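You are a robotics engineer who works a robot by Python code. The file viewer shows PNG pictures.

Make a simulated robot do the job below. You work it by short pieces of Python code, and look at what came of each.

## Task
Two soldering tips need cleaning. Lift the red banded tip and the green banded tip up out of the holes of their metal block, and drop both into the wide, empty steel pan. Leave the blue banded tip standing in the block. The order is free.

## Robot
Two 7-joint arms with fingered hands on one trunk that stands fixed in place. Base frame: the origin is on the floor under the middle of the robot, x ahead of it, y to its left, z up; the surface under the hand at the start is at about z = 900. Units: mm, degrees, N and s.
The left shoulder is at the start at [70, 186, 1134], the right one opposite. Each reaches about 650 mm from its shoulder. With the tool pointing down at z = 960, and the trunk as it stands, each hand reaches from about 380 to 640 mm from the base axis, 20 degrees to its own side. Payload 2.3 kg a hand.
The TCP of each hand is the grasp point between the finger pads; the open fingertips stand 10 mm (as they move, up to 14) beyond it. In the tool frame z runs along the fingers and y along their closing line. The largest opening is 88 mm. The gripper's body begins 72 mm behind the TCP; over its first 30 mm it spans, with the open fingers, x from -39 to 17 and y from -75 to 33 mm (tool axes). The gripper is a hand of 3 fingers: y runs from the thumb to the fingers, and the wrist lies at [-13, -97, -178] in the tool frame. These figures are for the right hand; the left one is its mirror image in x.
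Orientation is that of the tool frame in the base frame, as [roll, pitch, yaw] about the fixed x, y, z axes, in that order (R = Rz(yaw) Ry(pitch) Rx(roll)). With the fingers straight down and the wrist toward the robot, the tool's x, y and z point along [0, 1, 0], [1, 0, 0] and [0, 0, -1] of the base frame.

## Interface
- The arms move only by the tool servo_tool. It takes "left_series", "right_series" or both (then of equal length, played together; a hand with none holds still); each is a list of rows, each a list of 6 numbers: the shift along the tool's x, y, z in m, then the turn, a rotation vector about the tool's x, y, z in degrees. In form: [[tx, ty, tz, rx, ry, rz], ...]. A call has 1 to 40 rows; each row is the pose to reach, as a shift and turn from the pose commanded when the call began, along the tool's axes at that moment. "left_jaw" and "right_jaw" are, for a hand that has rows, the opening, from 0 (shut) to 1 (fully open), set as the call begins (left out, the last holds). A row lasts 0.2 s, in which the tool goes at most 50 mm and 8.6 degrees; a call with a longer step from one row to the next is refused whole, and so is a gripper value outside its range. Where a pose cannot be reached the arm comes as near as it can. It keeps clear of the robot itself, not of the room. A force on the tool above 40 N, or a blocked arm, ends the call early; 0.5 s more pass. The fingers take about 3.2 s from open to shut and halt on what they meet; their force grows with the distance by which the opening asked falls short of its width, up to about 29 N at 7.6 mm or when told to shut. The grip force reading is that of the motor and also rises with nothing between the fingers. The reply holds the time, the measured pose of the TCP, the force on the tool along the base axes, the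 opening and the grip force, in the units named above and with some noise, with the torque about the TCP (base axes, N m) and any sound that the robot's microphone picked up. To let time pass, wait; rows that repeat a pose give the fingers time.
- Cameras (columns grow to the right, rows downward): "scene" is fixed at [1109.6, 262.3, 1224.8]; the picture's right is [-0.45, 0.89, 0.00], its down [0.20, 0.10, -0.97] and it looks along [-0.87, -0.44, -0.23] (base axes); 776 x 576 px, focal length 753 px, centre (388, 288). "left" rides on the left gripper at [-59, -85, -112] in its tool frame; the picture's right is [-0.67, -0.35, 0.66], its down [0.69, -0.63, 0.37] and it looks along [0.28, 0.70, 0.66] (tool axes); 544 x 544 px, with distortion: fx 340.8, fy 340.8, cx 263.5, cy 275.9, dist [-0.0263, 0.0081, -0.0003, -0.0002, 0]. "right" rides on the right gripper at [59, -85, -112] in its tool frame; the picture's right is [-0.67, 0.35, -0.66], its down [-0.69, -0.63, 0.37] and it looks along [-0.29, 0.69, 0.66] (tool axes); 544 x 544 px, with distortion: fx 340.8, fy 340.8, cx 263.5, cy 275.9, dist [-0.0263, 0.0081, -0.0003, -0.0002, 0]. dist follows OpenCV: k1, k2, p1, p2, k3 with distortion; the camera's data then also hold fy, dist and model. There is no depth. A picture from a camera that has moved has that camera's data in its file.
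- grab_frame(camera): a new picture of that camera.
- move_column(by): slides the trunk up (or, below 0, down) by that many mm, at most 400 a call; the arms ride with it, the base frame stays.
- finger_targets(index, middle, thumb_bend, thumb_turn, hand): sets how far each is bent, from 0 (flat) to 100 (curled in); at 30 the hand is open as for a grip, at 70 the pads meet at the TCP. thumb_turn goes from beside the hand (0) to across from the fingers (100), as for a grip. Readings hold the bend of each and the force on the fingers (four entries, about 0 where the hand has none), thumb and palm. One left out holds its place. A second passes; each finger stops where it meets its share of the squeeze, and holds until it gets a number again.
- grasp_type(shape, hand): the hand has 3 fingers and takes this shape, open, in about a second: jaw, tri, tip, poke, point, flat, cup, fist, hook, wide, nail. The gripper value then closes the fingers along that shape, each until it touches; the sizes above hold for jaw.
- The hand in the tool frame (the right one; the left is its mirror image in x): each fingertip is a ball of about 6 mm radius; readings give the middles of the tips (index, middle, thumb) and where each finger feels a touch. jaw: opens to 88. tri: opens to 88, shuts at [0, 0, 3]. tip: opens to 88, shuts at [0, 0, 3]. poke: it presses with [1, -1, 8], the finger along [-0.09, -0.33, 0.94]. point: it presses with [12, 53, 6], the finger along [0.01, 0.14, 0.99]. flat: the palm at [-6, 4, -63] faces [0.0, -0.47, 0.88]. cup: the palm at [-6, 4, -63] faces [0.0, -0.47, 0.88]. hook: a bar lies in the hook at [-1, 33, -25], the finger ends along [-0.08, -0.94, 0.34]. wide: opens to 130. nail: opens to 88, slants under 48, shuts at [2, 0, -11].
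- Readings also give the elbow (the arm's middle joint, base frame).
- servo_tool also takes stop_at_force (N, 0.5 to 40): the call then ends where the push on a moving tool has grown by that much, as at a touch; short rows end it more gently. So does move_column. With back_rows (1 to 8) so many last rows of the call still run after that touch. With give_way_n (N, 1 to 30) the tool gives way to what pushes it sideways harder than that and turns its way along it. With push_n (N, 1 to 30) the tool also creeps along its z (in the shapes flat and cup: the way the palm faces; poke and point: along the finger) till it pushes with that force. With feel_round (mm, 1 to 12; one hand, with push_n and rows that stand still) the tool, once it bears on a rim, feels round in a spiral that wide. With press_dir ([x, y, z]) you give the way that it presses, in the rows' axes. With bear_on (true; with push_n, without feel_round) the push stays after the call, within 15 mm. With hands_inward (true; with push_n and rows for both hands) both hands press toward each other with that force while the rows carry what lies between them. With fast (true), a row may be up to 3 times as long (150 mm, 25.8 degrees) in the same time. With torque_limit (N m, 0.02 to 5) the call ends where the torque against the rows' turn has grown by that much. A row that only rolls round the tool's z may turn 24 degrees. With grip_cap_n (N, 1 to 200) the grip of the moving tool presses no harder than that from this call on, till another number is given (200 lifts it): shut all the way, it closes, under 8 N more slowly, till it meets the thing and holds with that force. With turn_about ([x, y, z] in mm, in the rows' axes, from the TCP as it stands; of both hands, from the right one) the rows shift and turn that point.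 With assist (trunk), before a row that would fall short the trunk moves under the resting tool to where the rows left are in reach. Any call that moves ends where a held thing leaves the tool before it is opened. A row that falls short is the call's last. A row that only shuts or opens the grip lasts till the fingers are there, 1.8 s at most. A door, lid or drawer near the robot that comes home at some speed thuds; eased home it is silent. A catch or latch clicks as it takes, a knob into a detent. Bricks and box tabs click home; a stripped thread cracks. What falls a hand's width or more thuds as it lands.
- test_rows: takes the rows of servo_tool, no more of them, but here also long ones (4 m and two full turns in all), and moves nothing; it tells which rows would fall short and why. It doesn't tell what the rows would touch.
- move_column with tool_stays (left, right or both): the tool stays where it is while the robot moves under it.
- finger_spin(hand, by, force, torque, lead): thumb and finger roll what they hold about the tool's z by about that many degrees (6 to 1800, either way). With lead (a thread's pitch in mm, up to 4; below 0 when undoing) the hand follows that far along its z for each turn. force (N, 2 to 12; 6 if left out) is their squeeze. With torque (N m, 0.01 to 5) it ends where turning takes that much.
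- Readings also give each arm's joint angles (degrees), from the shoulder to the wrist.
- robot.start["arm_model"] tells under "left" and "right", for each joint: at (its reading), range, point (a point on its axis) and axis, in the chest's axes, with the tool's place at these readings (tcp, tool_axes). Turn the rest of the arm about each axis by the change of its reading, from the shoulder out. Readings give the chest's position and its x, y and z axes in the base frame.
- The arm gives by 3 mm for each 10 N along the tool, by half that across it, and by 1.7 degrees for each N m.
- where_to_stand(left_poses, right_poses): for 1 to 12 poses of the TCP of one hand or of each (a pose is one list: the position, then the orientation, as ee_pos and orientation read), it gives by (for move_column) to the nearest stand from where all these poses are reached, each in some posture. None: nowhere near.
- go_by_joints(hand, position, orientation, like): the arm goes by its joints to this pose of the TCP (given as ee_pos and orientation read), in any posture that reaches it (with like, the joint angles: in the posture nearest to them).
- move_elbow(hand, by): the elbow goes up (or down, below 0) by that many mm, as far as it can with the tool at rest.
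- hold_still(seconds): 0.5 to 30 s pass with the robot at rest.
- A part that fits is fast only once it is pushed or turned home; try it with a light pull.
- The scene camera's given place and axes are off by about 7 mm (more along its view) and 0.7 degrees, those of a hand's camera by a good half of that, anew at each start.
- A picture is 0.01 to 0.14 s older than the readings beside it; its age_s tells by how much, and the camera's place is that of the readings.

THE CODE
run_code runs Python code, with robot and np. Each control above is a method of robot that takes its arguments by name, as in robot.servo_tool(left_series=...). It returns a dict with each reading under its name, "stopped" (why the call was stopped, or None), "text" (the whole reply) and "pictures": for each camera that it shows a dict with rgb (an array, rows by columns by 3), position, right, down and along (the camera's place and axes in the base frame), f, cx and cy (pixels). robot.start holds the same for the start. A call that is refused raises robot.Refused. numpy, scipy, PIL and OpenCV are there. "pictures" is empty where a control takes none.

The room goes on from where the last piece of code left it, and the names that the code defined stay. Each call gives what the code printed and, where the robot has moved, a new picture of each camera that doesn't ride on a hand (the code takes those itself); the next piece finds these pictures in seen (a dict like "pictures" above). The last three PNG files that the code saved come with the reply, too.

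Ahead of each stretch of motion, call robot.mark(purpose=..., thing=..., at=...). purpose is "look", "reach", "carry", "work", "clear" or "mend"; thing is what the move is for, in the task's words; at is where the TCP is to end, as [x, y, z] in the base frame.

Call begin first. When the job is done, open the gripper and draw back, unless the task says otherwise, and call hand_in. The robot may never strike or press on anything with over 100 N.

Request:
begin()

```text
The code runs in /workdir/runs/start0.
t: 0.0
left_ee_pos: [309.0, 110.0, 1189.5]
left_orientation: [-179.8, -0.1, 90.1]
left_wrist_force: [0.6, 0.9, -0.7]
left_moment: [-0.02, -0.03, -0.01]
left_grip_width: 87.7
left_grasp_force: 0.0
left_shape: jaw
left_bend: [30.0, 30.0, 30.0, 97.0]
left_finger forces: [0.0, 0.1, 0.1, 0.1, 0.1, 0.0]
left_fingertips: [[-5.2, 48.5, 2.0], [9.3, 50.2, 1.7], [-0.4, -49.7, 0.7]]
left_joint angles: [155.7, 40.9, 82.3, 114.3, 114.1, 91.5, -107.8]
left_elbow: [151.4, 317.1, 1304.7]
right_ee_pos: [387.2, -239.3, 1137.7]
right_orientation: [-179.9, -0.1, 90.0]
right_wrist_force: [0.2, -0.6, -0.1]
right_moment: [-0.01, 0.02, 0.02]
right_grip_width: 87.6
right_grasp_force: 0.1
right_shape: jaw
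right_bend: [30.0, 30.0, 30.0, 97.0]
right_finger forces: [0.0, 0.1, 0.0, 0.0, 0.0, 0.0]
right_fingertips: [[5.6, 49.3, 2.0], [-9.4, 50.2, 3.0], [-0.3, -50.6, 1.1]]
right_joint angles: [170.2, 55.2, 37.5, 110.2, -72.2, -69.0, 40.8]
right_elbow: [112.0, -367.0, 1272.0]
trunk travel left (down, up): [-692.0, 148.0]
chest position: [2.9, -1.2, 1134.1]
chest axes: [[1.0, -0.0002, -0.0031], [0.0002, 1.0, 0.0008], [0.0031, -0.0008, 1.0]]
at 0 s; pictures: scene
```

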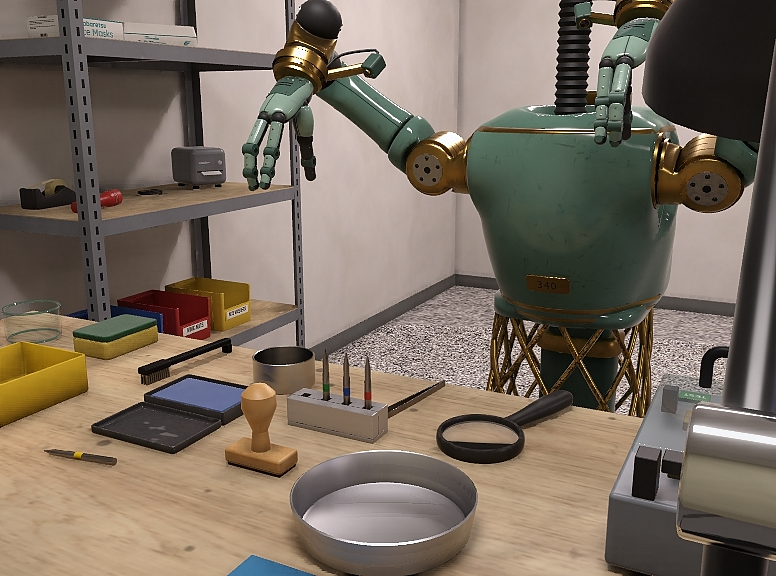

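```python
from PIL import Image
import cv2, json
print(robot.start.keys())
print(robot.start['arm_model'])
P={}
for c in ['scene','left','right']:
    r=robot.grab_frame(camera=c)
    p=r['pictures'][c]; P[c]=p
    print(c,{k:v for k,v in p.items() if k!='rgb'})
Image.fromarray(P['left']['rgb']).save('l0.png')
Image.fromarray(P['right']['rgb']).save('r0.png')
Image.fromarray(P['scene']['rgb']).crop((220,320,500,576)).resize((1120,1024),Image.LANCZOS).save('s0.png')
```

```text
dict_keys(['stopped', 'text', 't', 'left_ee_pos', 'left_orientation', 'left_wrist_force', 'left_moment', 'left_grip_width', 'left_grasp_force', 'left_shape', 'left_bend', 'left_finger forces', 'left_fingertips', 'left_joint angles', 'left_elbow', 'right_ee_pos', 'right_orientation', 'right_wrist_force', 'right_moment', 'right_grip_width', 'right_grasp_force', 'right_shape', 'right_bend', 'right_finger forces', 'right_fingertips', 'right_joint angles', 'right_elbow', 'trunk travel left (down, up)', 'chest position', 'chest axes', 'pictures', 'arm_model'])
{'left': {'at': [155.68, 40.88, 82.3, 114.26, 114.12, 91.54, -107.77], 'range': [[-66.0, 170.0], [-23.0, 147.0], [-147.0, 147.0], [2.0, 144.0], [-164.0, 164.0], [-115.0, 115.0], [-172.0, 172.0]], 'point': [[66.4, 133.2, -0.2], [66.4, 186.9, -0.2], [87.7, 231.8, 47.1], [146.1, 319.5, 169.9], [171.6, 261.9, 203.4], [204.1, 125.2, 233.2], [237.4, 125.1, 189.4]], 'axis': [[0.0, -1.0, 0.0008], [-0.9125, 0.0003, 0.409], [-0.3092, -0.6551, -0.6894], [0.8684, 0.1009, -0.4854], [-0.2263, 0.9518, -0.207], [0.7575, 0.3056, 0.5769], [-0.6061, 0.0007, 0.7954]], 'slides': [False, False, False, False, False, False, False], 'tcp': [301.9, 112.3, 55.9], 'tool_axes': [[0.0002, 1.0, -0.0008], [1.0, -0.0002, 0.0054], [0.0054, -0.0008, -1.0]]}, 'right': {'at': [170.22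, 55.16, 37.47, 110.23, -72.24, -68.97, 40.82], 'range': [[-66.0, 170.0], [-23.0, 147.0], [-147.0, 147.0], [2.0, 144.0], [-164.0, 164.0], [-115.0, 115.0], [-172.0, 172.0]], 'point': [[66.4, -131.3, 0.0], [66.4, -185.0, 0.1], [73.0, -241.3, 38.8], [108.2, -364.7, 137.4], [169.8, -338.4, 162.1], [281.8, -250.8, 182.5], [315.1, -250.8, 138.7]], 'axis': [[0.0, -1.0, 0.0008], [0.986, -0.0001, -0.1668], [0.0953, -0.8203, 0.564], [-0.4911, 0.4541, 0.7434], [0.7795, 0.61, 0.1423], [0.5201, -0.7569, 0.3956], [0.6055, 0.0002, -0.7958]], 'slides': [False, False, False, False, False, False, False], 'tcp': [379.5, -238.0, 5.2], 'tool_axes': [[0.0001, 1.0, 0.0004], [1.0, -0.0001, 0.0047], [0.0047, 0.0004, -1.0]]}}
scene {'position': array([1109.6,  262.3, 1224.8]), 'right': array([-0.454,  0.891,  0.   ]), 'down': array([ 0.2048,  0.1044, -0.9732]), 'along': array([-0.8671, -0.4418, -0.2299]), 'f': 753.1, 'cx': 388.0, 'cy': 288.0, 'age_s': 0.094}
left {'position': array([ 223.9,   51.2, 1302.4]), 'right': array([-0.3487, -0.6697, -0.6557]), 'down': array([-0.6297,  0.6856, -0.3653]), 'along': array([ 0.6943,  0.2856, -0.6607]), 'f': 340.8, 'cx': 263.5, 'cy': 275.9, 'fy': 340.8, 'dist': array([-0.0263,  0.0081, -0.0003, -0.0002,  0.    ]), 'model': 'radial', 'age_s': 0.095}
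right {'position': array([ 299.9, -181.1, 1249.7]), 'right': array([ 0.3503, -0.6704,  0.654 ]), 'down': array([-0.6301, -0.6854, -0.3651]), 'along': array([ 0.693 , -0.2843, -0.6625]), 'f': 340.8, 'cx': 263.5, 'cy': 275.9, 'fy': 340.8, 'dist': array([-0.0263,  0.0081, -0.0003, -0.0002,  0.    ]), 'model': 'radial', 'age_s': 0.109}
at 0 s; pictures: l0.png, r0.png, s0.png
```

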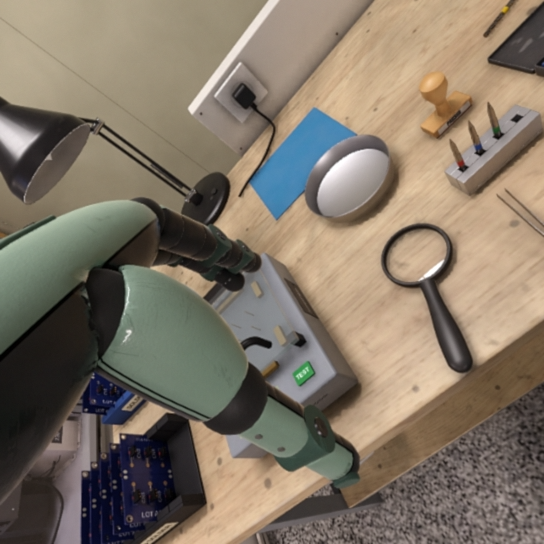

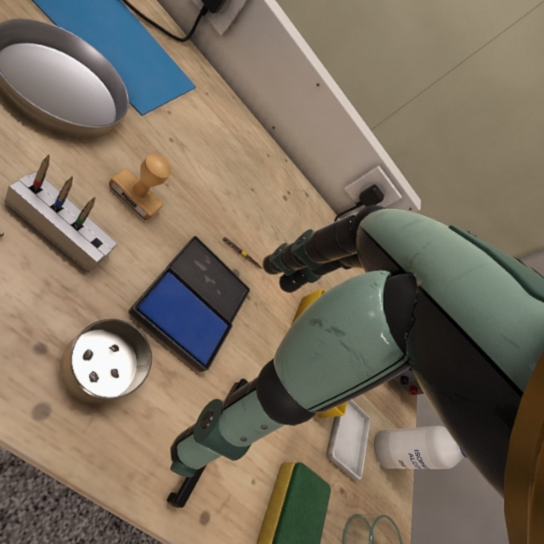

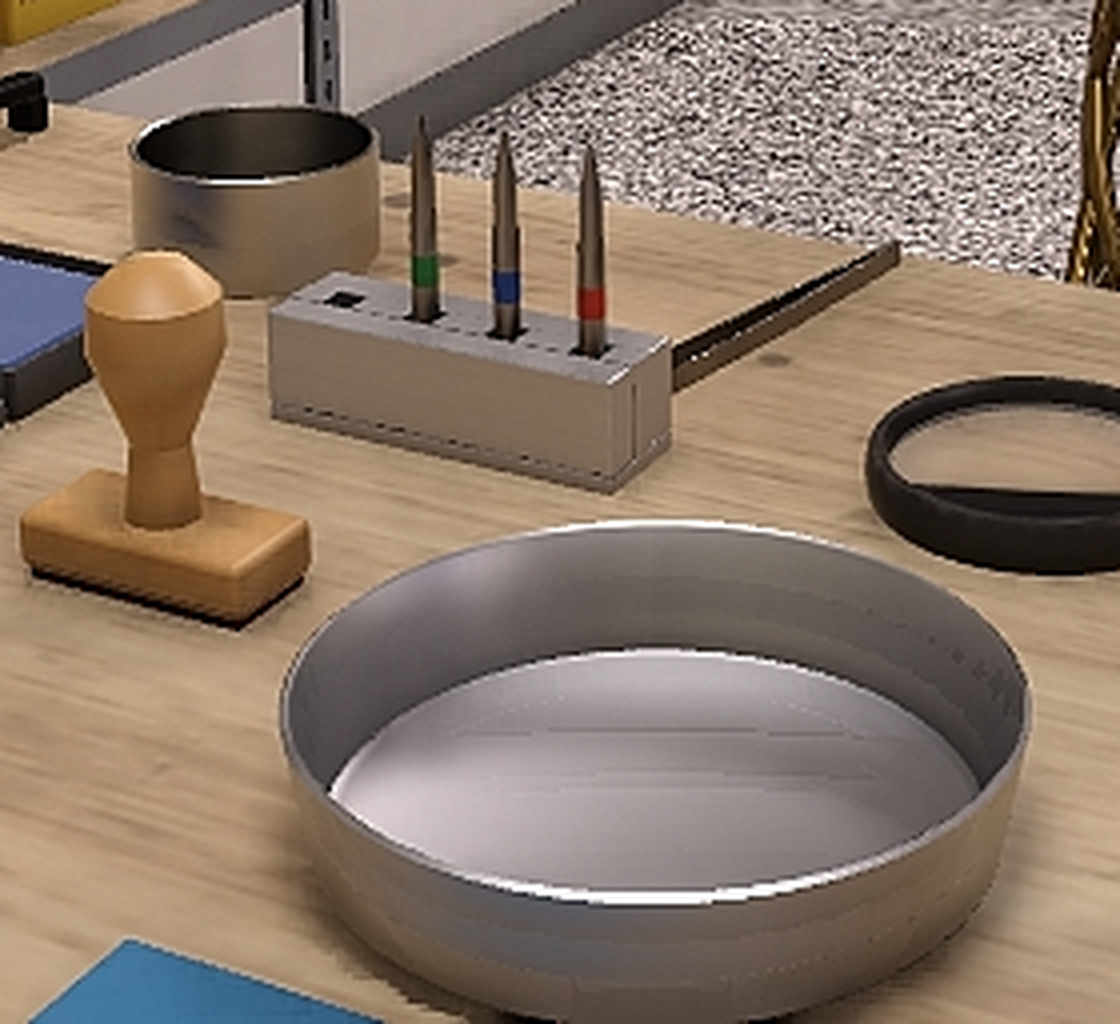

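```python
def grab(c,n=6):
    ims=[]
    for i in range(n):
        p=robot.grab_frame(camera=c)['pictures'][c]; ims.append(p['rgb'].astype(float))
    p=dict(p); p['rgb']=np.clip(np.mean(ims,0),0,255).astype(np.uint8); return p
from PIL import ImageDraw
def zoom(p,box,s,name,pts=None,step=10):
    im=Image.fromarray(p['rgb']).crop(box).resize(((box[2]-box[0])*s,(box[3]-box[1])*s),Image.BICUBIC)
    d=ImageDraw.Draw(im)
    for x in range((box[0]//step+1)*step,box[2],step):
        X=(x-box[0]+.5)*s; d.line([(X,0),(X,8)],fill=(255,255,0)); d.text((X+2,8),str(x),fill=(255,255,0))
    for y in range((box[1]//step+1)*step,box[3],step):
        Y=(y-box[1]+.5)*s; d.line([(0,Y),(8,Y)],fill=(255,255,0)); d.text((10,Y-5),str(y),fill=(255,255,0))
    if pts is not None:
        for u,v in pts:
            X=(u-box[0]+.5)*s;Y=(v-box[1]+.5)*s
            d.ellipse([X-3,Y-3,X+3,Y+3],outline=(0,255,255))
    im.save(name)
for c in P: P[c]=grab(c)
zoom(P['left'],(434,85,544,205),9,'l0.png')
zoom(P['right'],(0,145,125,280),8,'r0.png')
zoom(P['scene'],(280,340,400,450),9,'s0.png')
```

```text
at 0 s; pictures: l0.png, r0.png, s0.png
```

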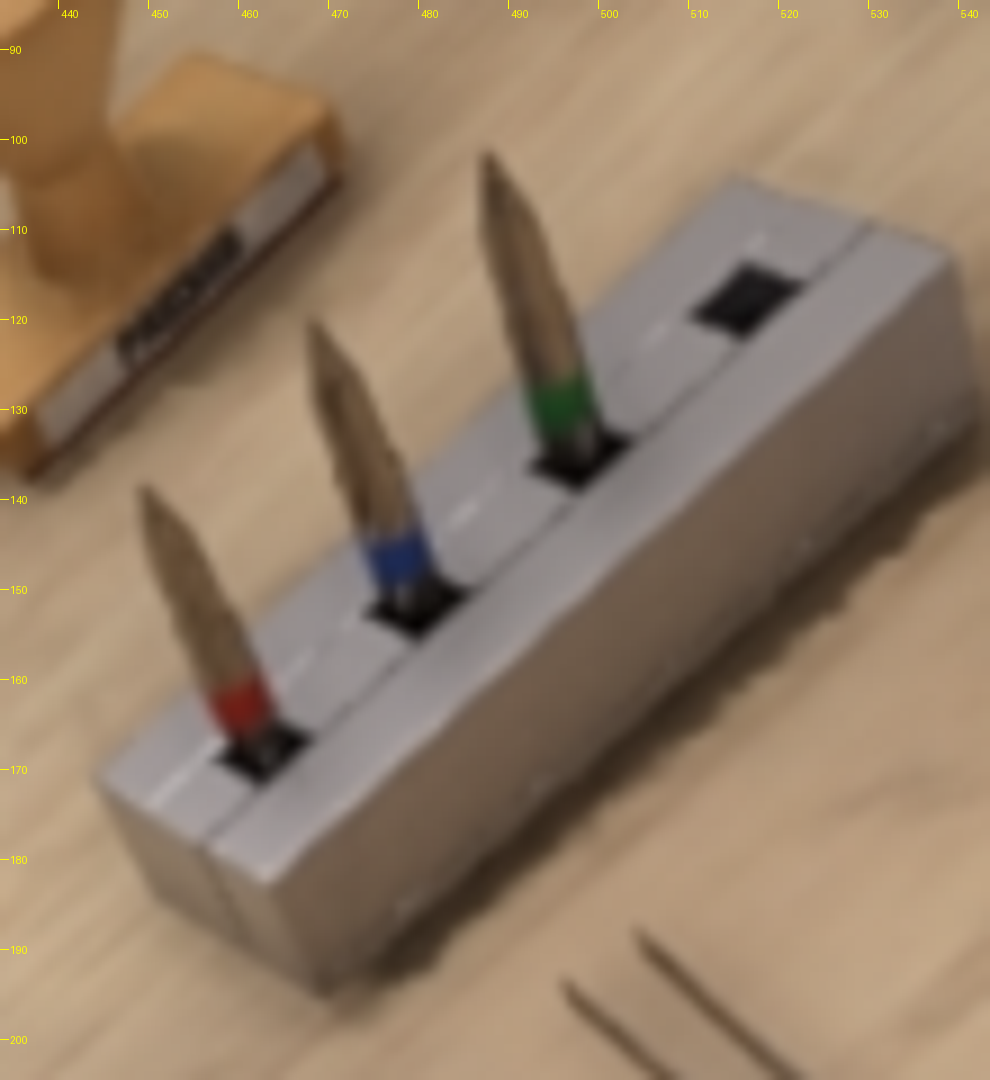

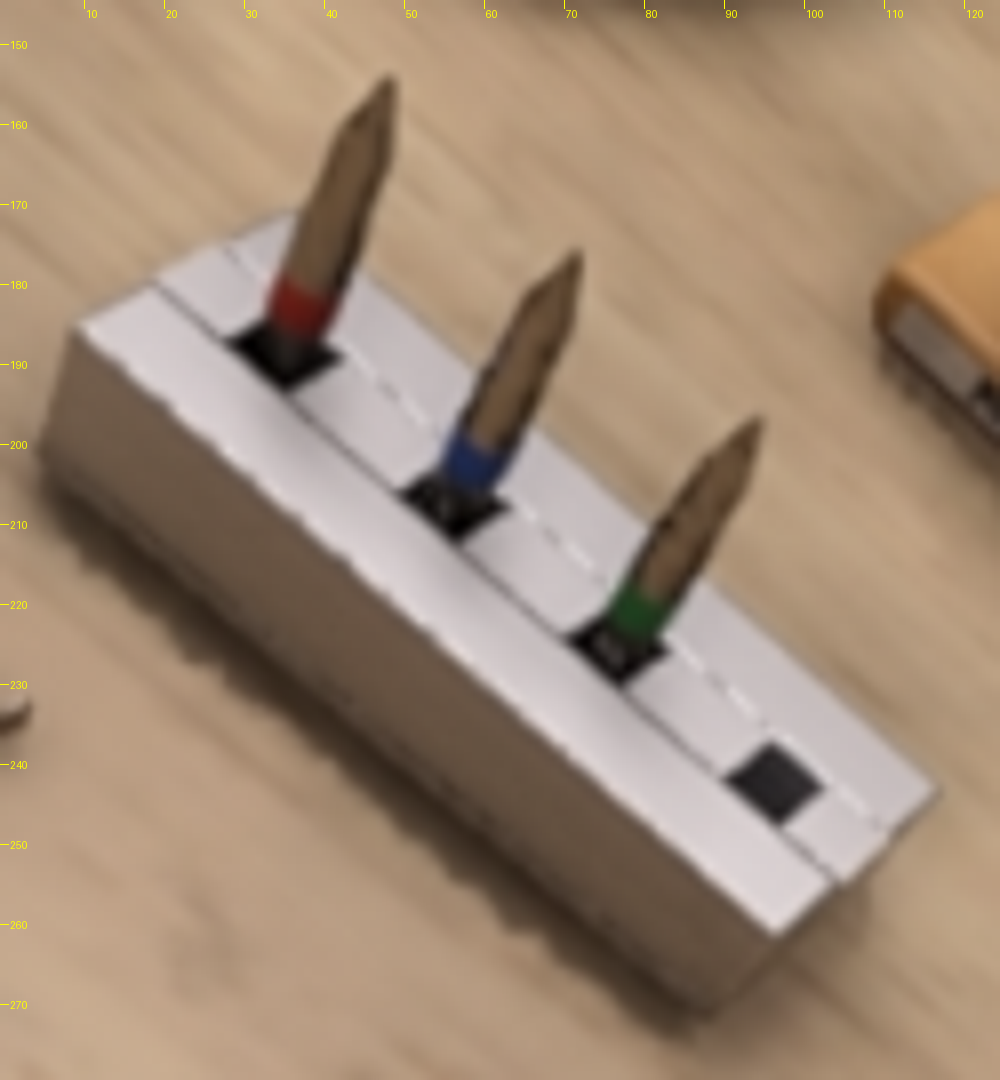

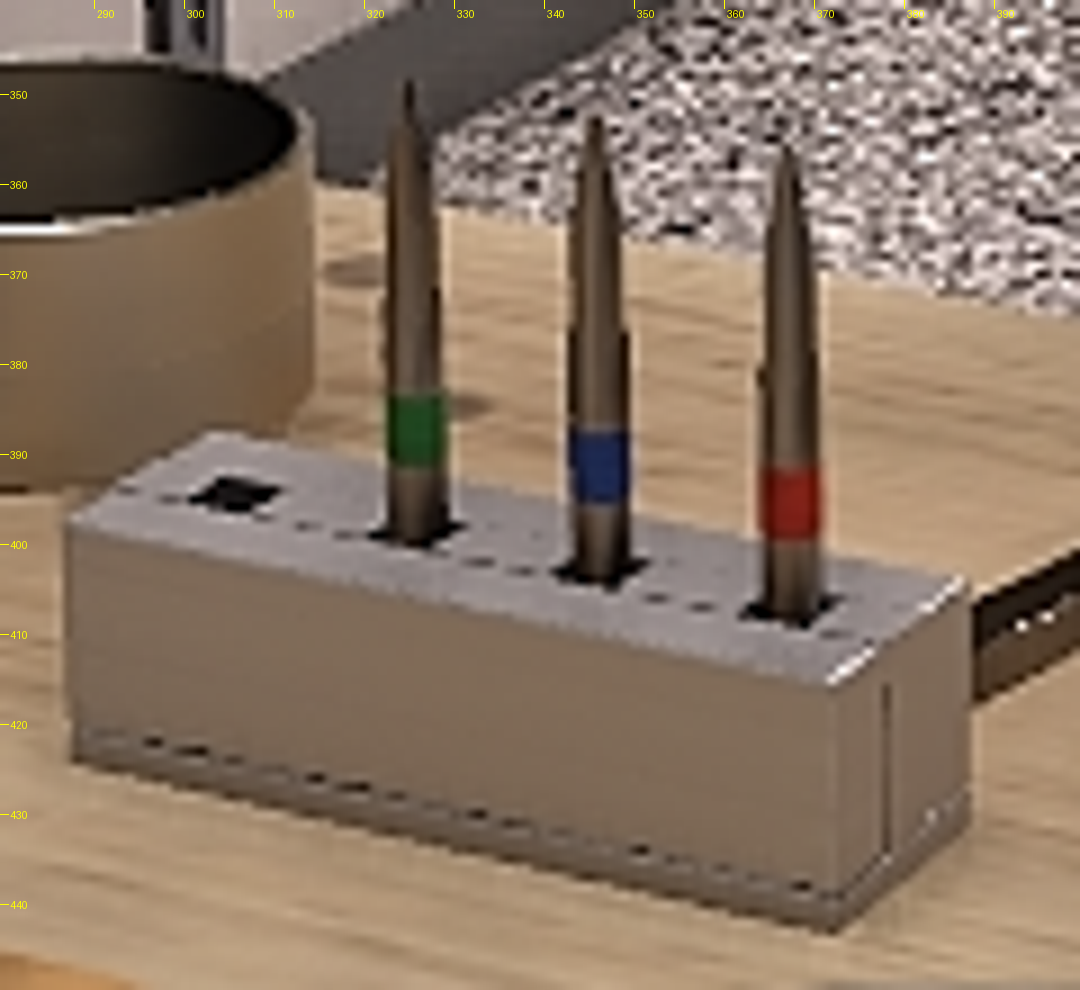

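```python
from scipy.spatial.transform import Rotation as Rot
from scipy.optimize import least_squares
def camR(p): 
    M=np.array([p['right'],p['down'],p['along']]).T
    u,s,vt=np.linalg.svd(M); return u@vt
def ray(p,uv):
    K=np.array([[p['f'],0,p['cx']],[0,p.get('fy',p['f']),p['cy']],[0,0,1]])
    xy=cv2.undistortPoints(np.array([[uv]],float),K,np.array(p.get('dist',np.zeros(5)),float))[0,0]
    d=camR(p)@np.array([xy[0],xy[1],1]); return np.array(p['position'],float),d/np.linalg.norm(d)
def proj(p,X):
    X=np.atleast_2d(X).astype(float)
    c=(X-p['position'])@camR(p)
    K=np.array([[p['f'],0,p['cx']],[0,p.get('fy',p['f']),p['cy']],[0,0,1]])
    return cv2.projectPoints(c,np.zeros(3),np.zeros(3),K,np.array(p.get('dist',np.zeros(5)),float))[0][:,0]
def tri(rays):
    A=np.zeros((3,3));b=np.zeros(3)
    for o,d in rays:
        M=np.eye(3)-np.outer(d,d);A+=M;b+=M@o
    X=np.linalg.solve(A,b)
    return X,[np.linalg.norm(np.cross(X-o,d)) for o,d in rays]
def onz(p,uv,z):
    o,d=ray(p,uv); return o+d*(z-o[2])/d[2]
def Z(box,s): return lambda X,Y:(box[0]+X/s-.5,box[1]+Y/s-.5)
zl=Z((434,85),9);zr=Z((0,145),8);zs=Z((280,340),9)
obs={
'rt':dict(left=zl(143,485),right=zr(391,75),scene=zs(787,143)),
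'bt':dict(left=zl(312,318),right=zr(579,250),scene=zs(595,113)),
'gt':dict(left=zl(487,150),right=zr(760,417),scene=zs(409,80)),
'rh':dict(left=zl(264,752),right=zr(285,352),scene=zs(790,608)),
'bh':dict(left=zl(419,604),right=zr(454,502),scene=zs(600,570)),
'gh':dict(left=zl(581,455),right=zr(617,646),scene=zs(417,531)),
'eh':dict(left=zl(747,301),right=zr(774,783),scene=zs(234,495)),
'rb':dict(left=zl(241,703),right=zr(303,308),scene=zs(790,502)),
'bb':dict(left=zl(398,558),right=zr(474,459),scene=zs(600,465)),
'gb':dict(left=zl(560,400),right=zr(640,612),scene=zs(416,428)),
'c1':dict(left=zl(93,775),right=zr(292,207),scene=zs(832,684)), # far left
'c2':dict(left=zl(266,884),right=zr(75,326),scene=zs(968,578)),
'c3':dict(left=zl(955,255),right=zr(776,937),scene=zs(214,430)),
'c4':dict(left=zl(733,174),right=zr(942,790),scene=zs(63,521)),
'c2b':dict(left=zl(322,1000),right=zr(38,458),scene=zs(972,825)),
}
np.set_printoptions(precision=1,suppress=True)
for k,o in obs.items():
    X,e=tri([ray(P[c],uv) for c,uv in o.items()])
    X2,e2=tri([ray(P[c],uv) for c,uv in o.items() if c!='scene'])
    print(k,X,np.array(e),X2,np.array(e2))
```

```text
rt [491.4 -75.8 991.7] [2.4 2.1 1.2] [488.  -75.9 996.4] [1.4 1.4]
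bt [491.5 -99.5 991.8] [2.7 2.5 1.4] [487.2 -99.1 997.5] [1.4 1.4]
gt [ 491.5 -123.1  992. ] [2.5 2.7 1.4] [ 486.6 -122.1  998.1] [1.2 1.2]
rh [492.1 -75.5 937.8] [2.3 2.  1.1] [488.3 -75.6 943.7] [0.9 0.9]
bh [492.1 -99.3 938.1] [2.5 2.5 1.3] [487.5 -98.8 945.2] [0.9 0.9]
gh [ 492.  -123.   938.4] [2.5 2.8 1.4] [ 486.7 -121.8  946.2] [0.7 0.7]
eh [ 492.2 -146.7  938.4] [2.4 3.4 1.8] [ 486.  -144.5  947.3] [0.5 0.5]
rb [491.  -75.8 949.5] [2.  1.9 0.8] [488.3 -75.8 953.6] [1.3 1.3]
bb [491.1 -99.2 949.7] [1.7 2.2 1.1] [487.7 -98.6 954.4] [1. 1.]
gb [ 491.  -123.1  950. ] [2.  2.7 1.3] [ 487.  -122.   955.6] [1.4 1.4]
c1 [507.8 -62.1 937.7] [3.1 2.5 1.5] [502.9 -62.6 944.8] [1.4 1.4]
c2 [476.6 -62.  938.2] [2.2 1.3 1.2] [474.1 -62.6 942.6] [0.9 0.9]
c3 [ 476.6 -159.8  938.6] [2.  3.  1.6] [ 471.5 -157.6  946.3] [0.4 0.4]
c4 [ 507.7 -160.   938.3] [2.7 3.4 1.7] [ 500.7 -157.5  947.8] [0.6 0.6]
c2b [477.2 -61.8 909. ] [2.7 1.4 1.7] [474.1 -62.6 914.9] [0.9 0.9]
at 0 s; pictures: none, as the robot has not moved
```

```python
zoom(P['scene'],(225,70,345,200),8,'s0.png')
zoom(P['right'],(150,190,400,520),3,'r0.png',step=20)
zoom(P['left'],(290,120,410,235),8,'l0.png')
for uv in [(290.5,496),(477.5,496),(385,450),(385,544)]:
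    print(onz(P['scene'],uv,938))
for uv in [(385,482),(302,519),(465,519)]:
    print(onz(P['scene'],uv,910))
print(robot.start['right_fingertips'])
```

```text
[677.2 -41.6 938. ]
[612.4  85.7 938. ]
[573.4 -13.8 938. ]
[702.6  52.6 938. ]
[577.4 -11.8 910. ]
[661.3 -42.5 910. ]
[602.8  72.4 910. ]
[[5.6, 49.3, 2.0], [-9.4, 50.2, 3.0], [-0.3, -50.6, 1.1]]
at 0 s; pictures: s0.png, r0.png, l0.png
```

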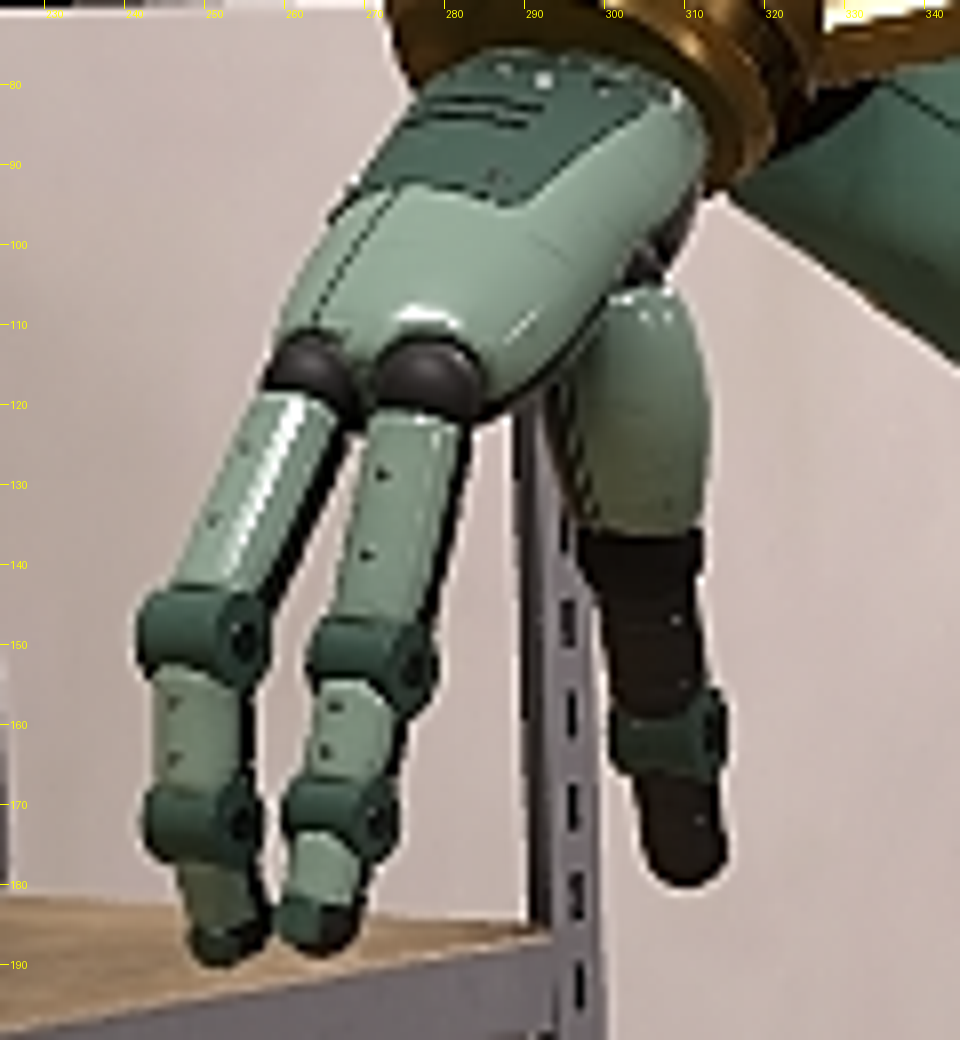

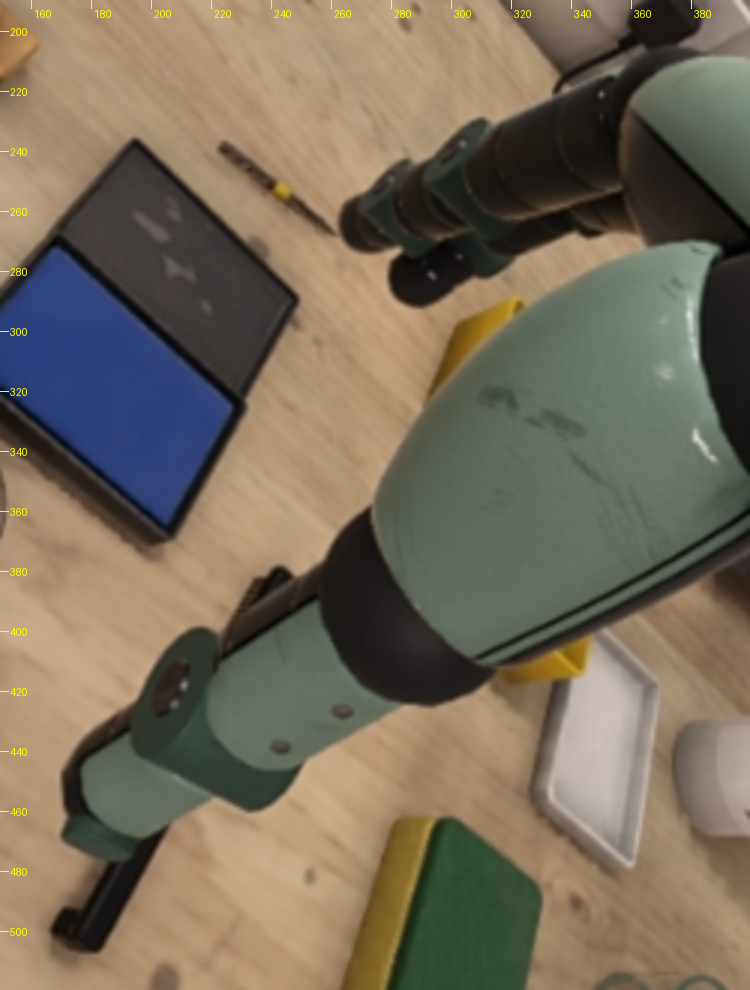

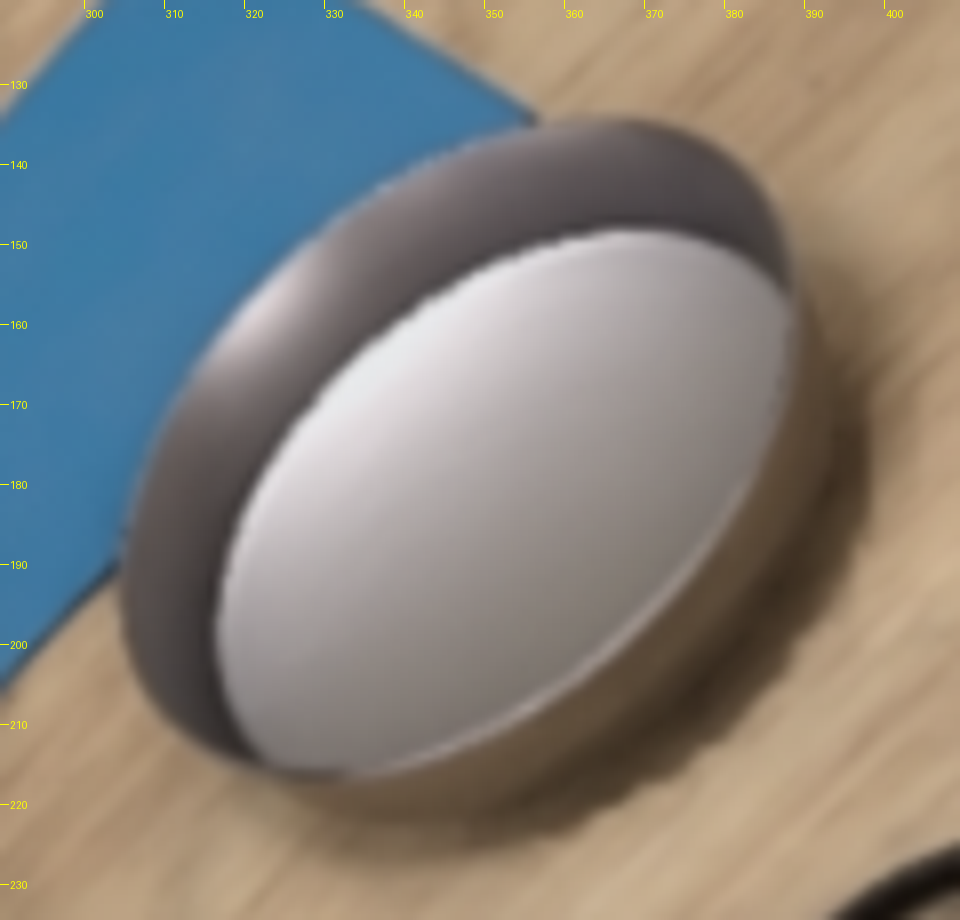

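```python
def pose(r,h='right'):
    return np.array(r[h+'_ee_pos'],float),Rot.from_euler('xyz',r[h+'_orientation'],degrees=True).as_matrix()
def tipsW(r,h='right'):
    t,R=pose(r,h); return np.array(r[h+'_fingertips'])@R.T+t
S=robot.start
zoom(P['scene'],(580,90,650,160),12,'s0.png',pts=proj(P['scene'],tipsW(S,'left')))
print(proj(P['scene'],tipsW(S,'right')), [Z((225,70),8)(*a) for a in [(319,915),(229,926),(688,848)]])
zoom(P['right'],(250,230,330,305),12,'r0.png',pts=proj(P['right'],tipsW(S,'right')))
zoom(P['left'],(200,230,280,305),12,'l0.png',pts=proj(P['left'],tipsW(S,'left')))
print(proj(P['right'],tipsW(S,'right')))
print(robot.grab_frame(camera='right').keys())
```

```text
[[263.3 193.9]
 [251.7 194.3]
 [308.5 184.8]] [(264.375, 183.875), (253.125, 185.25), (310.5, 175.5)]
[[279.1 260.5]
 [296.  279. ]
 [200.3 444.4]]
dict_keys(['stopped', 'text', 'taken', 'pictures'])
at 0 s; pictures: s0.png, r0.png, l0.png
```

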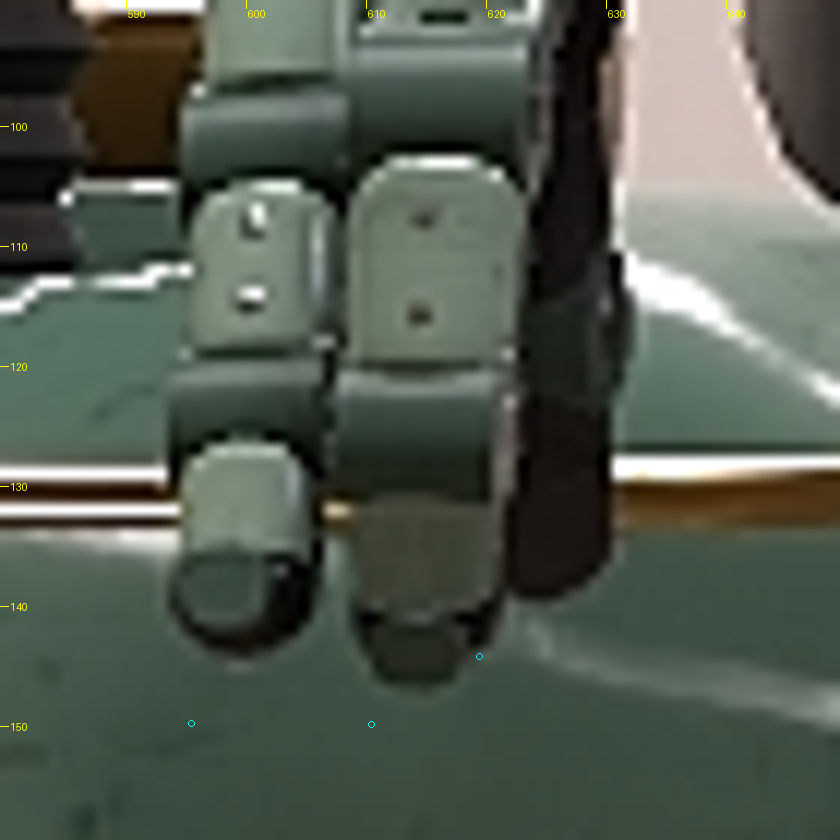

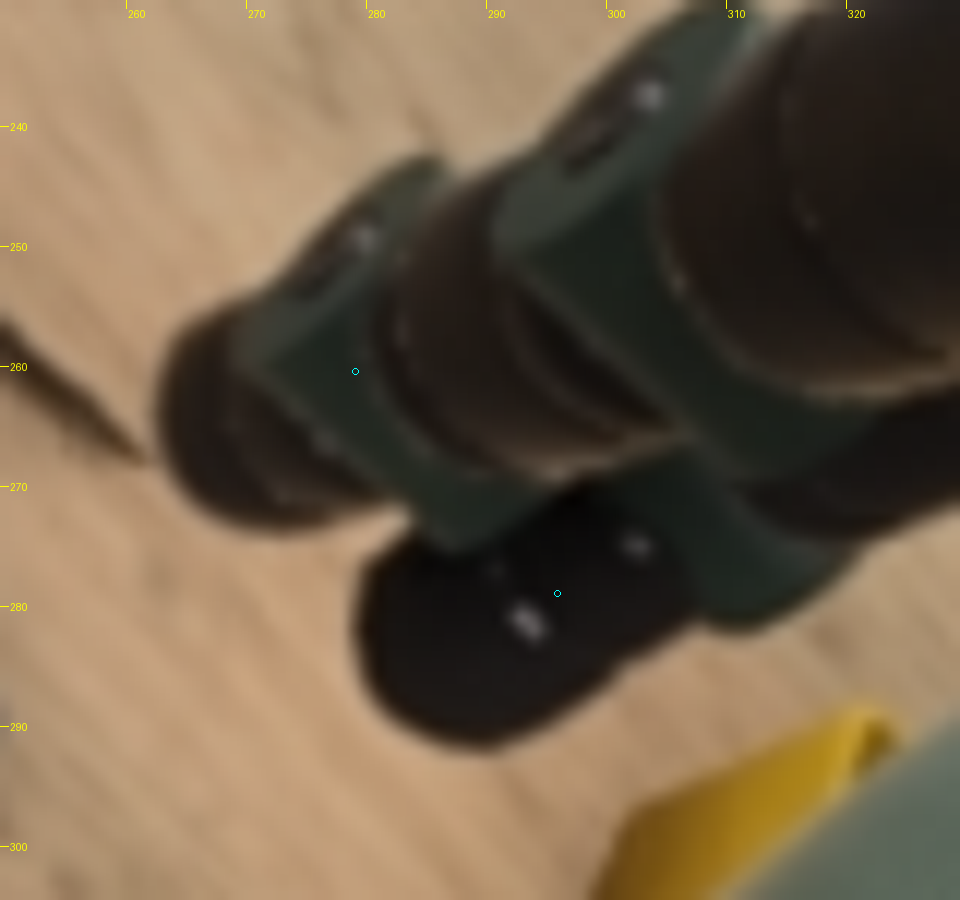

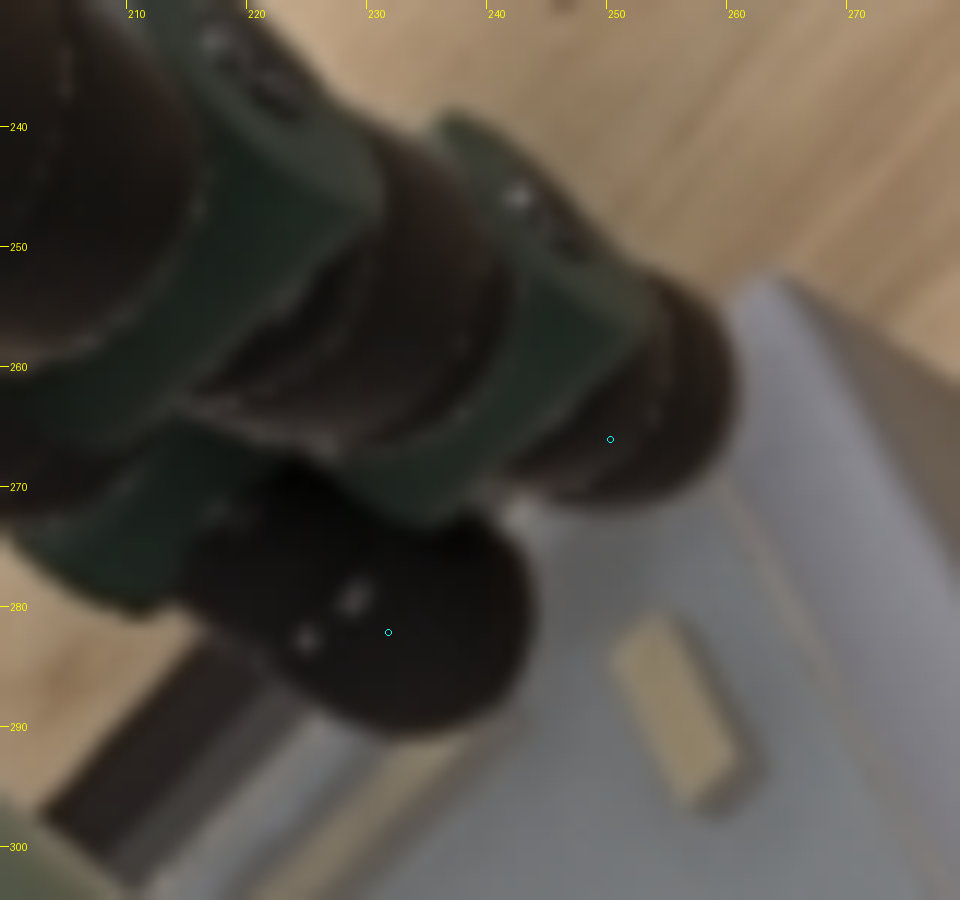

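```python
np.set_printoptions(precision=3,suppress=True)
for i in range(4):
    r=robot.grab_frame(camera='right');p=r['pictures']['right'];print(p['position'],p['along'],p['right'])
print(r['text'],r['taken'])
t,R=pose(S)
print((p['position']-t)@R, R.T@camR(p))
print(P['right']['position'],P['right']['along'])
```

```text
[ 299.9 -181.1 1249.7] [ 0.693 -0.284 -0.662] [ 0.35  -0.67   0.654]
[ 299.9 -181.1 1249.7] [ 0.693 -0.284 -0.662] [ 0.35  -0.67   0.654]
[ 299.9 -181.1 1249.7] [ 0.693 -0.284 -0.662] [ 0.35  -0.67   0.654]
[ 299.9 -181.1 1249.7] [ 0.693 -0.284 -0.662] [ 0.35  -0.67   0.654]
taken 
[  58.395  -87.495 -111.746] [[-0.669 -0.686 -0.285]
 [ 0.349 -0.629  0.694]
 [-0.656  0.365  0.661]]
[ 299.9 -181.1 1249.7] [ 0.693 -0.284 -0.662]
at 0 s; pictures: none, as the robot has not moved
```

```python
def adj(p,d):
    q=dict(p); R=camR(p)
    q['position']=np.array(p['position'])+R@d[:3]
    R2=R@Rot.from_rotvec(np.radians(d[3:])).as_matrix()
    q['right'],q['down'],q['along']=R2.T
    return q
cams=['scene','left','right']
OB=[(k,c,P[c],uv,0.5) for k,o in obs.items() for c,uv in o.items()]
# extra features
OB+=[('mat','left',P['left'],Z((290,120),8)(540,118),1.0)][:0]
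OB+=[('ytip','right',P['right'],(262.3,268.3),1.0),('ytip','scene',P['scene'],(44,450.5),1.0)]
KN=[]
for X,uv in zip(tipsW(S,'right'),[Z((225,70),8)(*a) for a in [(319,915),(229,926),(688,848)]]): KN.append((X,'scene',P['scene'],uv,1.0))
for X,uv in zip(tipsW(S,'left'),[Z((580,90),12)(*a) for a in [(245,588),(425,592),(540,535)]]): KN.append((X,'scene',P['scene'],uv,1.0))
for X,uv in zip(tipsW(S,'right'),[Z((250,230),12)(*a) for a in [(277,415),(476,630)]]): KN.append((X,'right',P['right'],uv,1.5))
for X,uv in zip(tipsW(S,'left'),[Z((200,230),12)(*a) for a in [(617,390),(412,615)]]): KN.append((X,'left',P['left'],uv,1.5))
def bundle(OB,KN,verbose=True):
    names=sorted({o[0] for o in OB})
    X0=np.array([tri([ray(p,uv) for k,c,p,uv,s in OB if k==n])[0] for n in names])
    def un(x): return {c:x[6*i:6*i+6] for i,c in enumerate(cams)},dict(zip(names,x[18:].reshape(-1,3)))
    def f(x):
        D,X=un(x); r=[]
        for k,c,p,uv,s in OB: r+=list((proj(adj(p,D[c]),X[k])[0]-uv)/s)
        for W,c,p,uv,s in KN: r+=list((proj(adj(p,D[c]),W)[0]-uv)/s)
        r+=list(D['scene']/np.array([4,4,7,.45,.45,.45]))
        for c in ['left','right']: r+=list(D[c]/np.array([2.3,2.3,3,.3,.3,.3]))
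        top=[X[k][2] for k in ['rh','bh','gh','eh','c1','c2','c3','c4']]
        r+=list((np.array(top)-np.mean(top))/0.3)
        return np.array(r)
    s=least_squares(f,np.r_[np.zeros(18),X0.ravel()])
    D,X=un(s.x); C=np.sqrt(np.diag(np.linalg.inv(s.jac.T@s.jac)))
    if verbose:
        print('rms',np.sqrt(np.mean(s.fun**2)),D)
        for i,n in enumerate(names): print(n,X[n],C[18+3*i:21+3*i])
        print(s.fun[2*len(OB):2*len(OB)+2*len(KN)])
    return D,X
np.set_printoptions(precision=2,suppress=True)
D,X=bundle(OB,KN)
sc=adj(P['scene'],D['scene']); lc=adj(P['left'],D['left']); rc=adj(P['right'],D['right'])
zp=Z((290,120),8)
rim=[(sc,u) for u in [(290.3,497),(477.5,497),(385,449.7),(385,545.5)]]+[(lc,zp(*a)) for a in [(119,580),(610,116),(798,310),(330,783),(300,243),(620,645)]]
s=least_squares(lambda x:[np.linalg.norm(onz(p,uv,x[2])[:2]-x[:2])-x[3] for p,uv in rim],[640,20,930,72]);print(s.x,s.fun)
PAN=s.x
print('stamp top',tri([ray(sc,(258.5,384)),ray(lc,(433,81)),ray(rc,(157,165))]))
print('tin',tri([ray(sc,(283.5,355.5)),ray(rc,(110,358))]))
```

```text
rms 0.5806444177672284 {'scene': array([ 0.77,  1.89,  5.9 , -0.54, -0.23,  0.04]), 'left': array([-0.49,  0.48,  6.98, -0.32, -0.18, -0.15]), 'right': array([ 3.52, -1.81,  1.94, -0.08,  0.1 ,  0.19])}
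bb [499.61 -97.16 942.99] [1.07 0.74 0.84]
bh [500.45 -97.23 931.49] [1.09 0.75 0.8 ]
bt [500.51 -97.32 985.03] [1.03 0.69 0.75]
c1 [516.1  -59.63 931.49] [1.14 0.77 0.81]
c2 [484.94 -59.78 931.53] [1.09 0.73 0.8 ]
c2b [485.1  -59.63 902.43] [1.15 0.77 0.93]
c3 [ 484.73 -158.44  931.48] [1.05 0.78 0.81]
c4 [ 515.95 -158.58  931.57] [1.08 0.81 0.81]
eh [ 500.44 -145.16  931.53] [1.07 0.78 0.81]
gb [ 499.48 -121.24  943.07] [1.06 0.74 0.84]
gh [ 500.28 -121.18  931.54] [1.08 0.76 0.81]
gt [ 500.4  -121.25  985.13] [1.01 0.69 0.76]
rb [499.55 -73.56 942.97] [1.09 0.73 0.83]
rh [500.4  -73.23 931.47] [1.1  0.75 0.8 ]
rt [500.48 -73.29 985.09] [1.05 0.69 0.75]
ytip [ 674.89 -323.82  905.5 ] [1.64 1.86 1.53]
[ 0.14  0.55 -0.27 -0.45 -0.28 -0.05 -0.06  0.58  0.09  0.29 -0.45 -0.39
 -0.32 -0.59  0.15 -0.2   0.68  0.6  -0.81 -0.79]
[642.11  18.56 932.73  72.01] [-1.19 -0.72 -0.25  0.03 -0.63 -0.11  0.19  0.49  1.6   0.59]
stamp top (array([ 594.7 , -129.39,  976.66]), [np.float64(2.6142496885993487), np.float64(1.6993279468903817), np.float64(1.060897995397304)])
tin (array([ 419.42, -228.  ,  935.6 ]), [np.float64(0.9318135605096582), np.float64(0.931813560509632)])
at 0 s; pictures: none, as the robot has not moved
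```

```python
from scipy.spatial.transform import Slerp
from scipy.interpolate import CubicSpline, PchipInterpolator
R0=np.array([[0,1,0],[1,0,0],[0,0,-1.]])
def ori(yaw=0,tilt=0): return Rot.from_euler('z',yaw,degrees=True).as_matrix()@Rot.from_euler('y',-tilt,degrees=True).as_matrix()@R0
CMD=list(pose(S))
def rows_of(poses,base=None):
    t,R=base or CMD
    return [list(map(float,np.r_[R.T@(p-t)/1000,Rot.from_matrix(R.T@Q).as_rotvec(degrees=True)])) for p,Q in poses]
def ease(n): 
    u=np.arange(1,n+1)/n; return 0.5-0.5*np.cos(np.pi*u)
def bez(pts,u):
    pts=[np.array(p,float) for p in pts]
    while len(pts)>1: pts=[a*(1-u)+b*u for a,b in zip(pts[:-1],pts[1:])]
    return pts[0]
def curve(pts,Ra,Rb,n,r0=0,r1=1):
    sl=Slerp([0,1],Rot.from_matrix([Ra,Rb]))
    uu=np.linspace(0,1,400); C=np.array([bez(pts,u) for u in uu]); L=np.r_[0,np.cumsum(np.linalg.norm(np.diff(C,axis=0),axis=1))]
    return [(bez(pts,np.interp(s*L[-1],L,uu)),sl(np.clip((s-r0)/(r1-r0),0,1)).as_matrix()) for s in ease(n)]
def show(r):
    print('stopped',r['stopped'],'t',r['t'])
    for l in r['text'].split('\n'):
        if not l.startswith('left') and not l.startswith('chest a'): print(l)
def go(poses,**k):
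    global CMD,LAST
    r=robot.servo_tool(right_series=rows_of(poses),**k)
    CMD=list(poses[-1]) if not r['stopped'] else list(pose(r))
    LAST=r; show(r); return r
HOV=np.array([499.4,-71.3,1008]); G=np.array([499.4,-71.3,966])
RD=ori(15,35); DROP=np.array([630,16,962.])
p1=curve([CMD[0],[480,-100,1085],HOV],CMD[1],R0,10)
p2=curve([HOV,G],R0,R0,3)+curve([G,HOV],R0,R0,3)+curve([HOV,[520,-40,1040],[620,10,1040],DROP],R0,RD,10)
print(robot.test_rows(right_series=rows_of(p1+p2))['text'])
print(DROP+RD@[ -2,1,61])
print(np.linalg.norm(onz(sc,(44,450.5),905)-onz(sc,(116,461),905)))
```

```text
every row is in reach
right fingertips at the last pose, as now bent (base frame): [[667.0, 32.0, 989.0], [672.0, 19.0, 988.0], [589.0, 6.0, 933.0]]
[665.1   23.34 912.61]
78.18297163221885
at 0 s; pictures: scene
```

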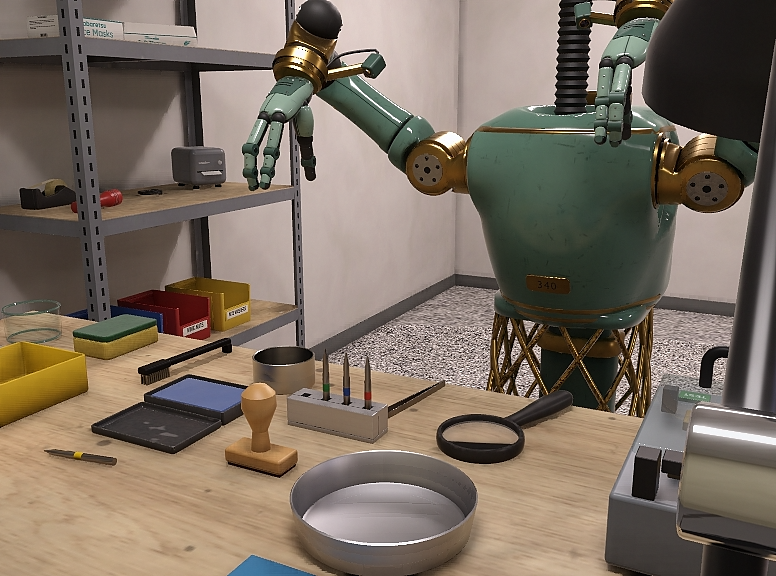

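```python
robot.mark(purpose='reach',thing='red banded tip',at=G.tolist())
r=go(p1,right_jaw=0.36)
H1=r; R1=grab('right'); S1=grab('scene')
pts=np.array([X[k] for k in ['rt','bt','gt','rh','bh','gh','eh','c1','c2','c3','c4']])
zoom(R1,(60,220,340,500),4,'r0.png',pts=proj(adj(R1,D['right']),np.r_[pts,tipsW(r)]),step=20)
zoom(S1,(280,270,420,430),7,'s0.png',pts=proj(adj(S1,D['scene']),np.r_[pts,tipsW(r)]))
```

```text
stopped None t 3.1
t: 3.1
right_ee_pos: [496.9, -71.2, 1007.8]
right_orientation: [-179.9, -0.1, 90.0]
right_wrist_force: [0.0, 0.0, 0.1]
right_moment: [-0.05, 0.0, -0.01]
right_grip_width: 32.0
right_grasp_force: 0.0
right_shape: jaw
right_bend: [56.0, 55.0, 55.0, 100.0]
right_finger forces: [0.1, 0.0, 0.1, 0.1, 0.1, 0.0]
right_fingertips: [[4.8, 22.7, 2.9], [-9.0, 21.9, 3.2], [-0.3, -21.9, 2.0]]
right_joint angles: [129.4, 13.4, 44.7, 89.5, -86.4, -45.2, 73.8]
right_elbow: [254.0, -220.9, 1266.3]
right joints allow a turn about the tool's z of: [70.0, -80.0]
trunk travel left (down, up): [-692.0, 148.0]
chest position: [5.5, 1.2, 1135.0]
at 3 s; pictures: scene, r0.png, s0.png
```

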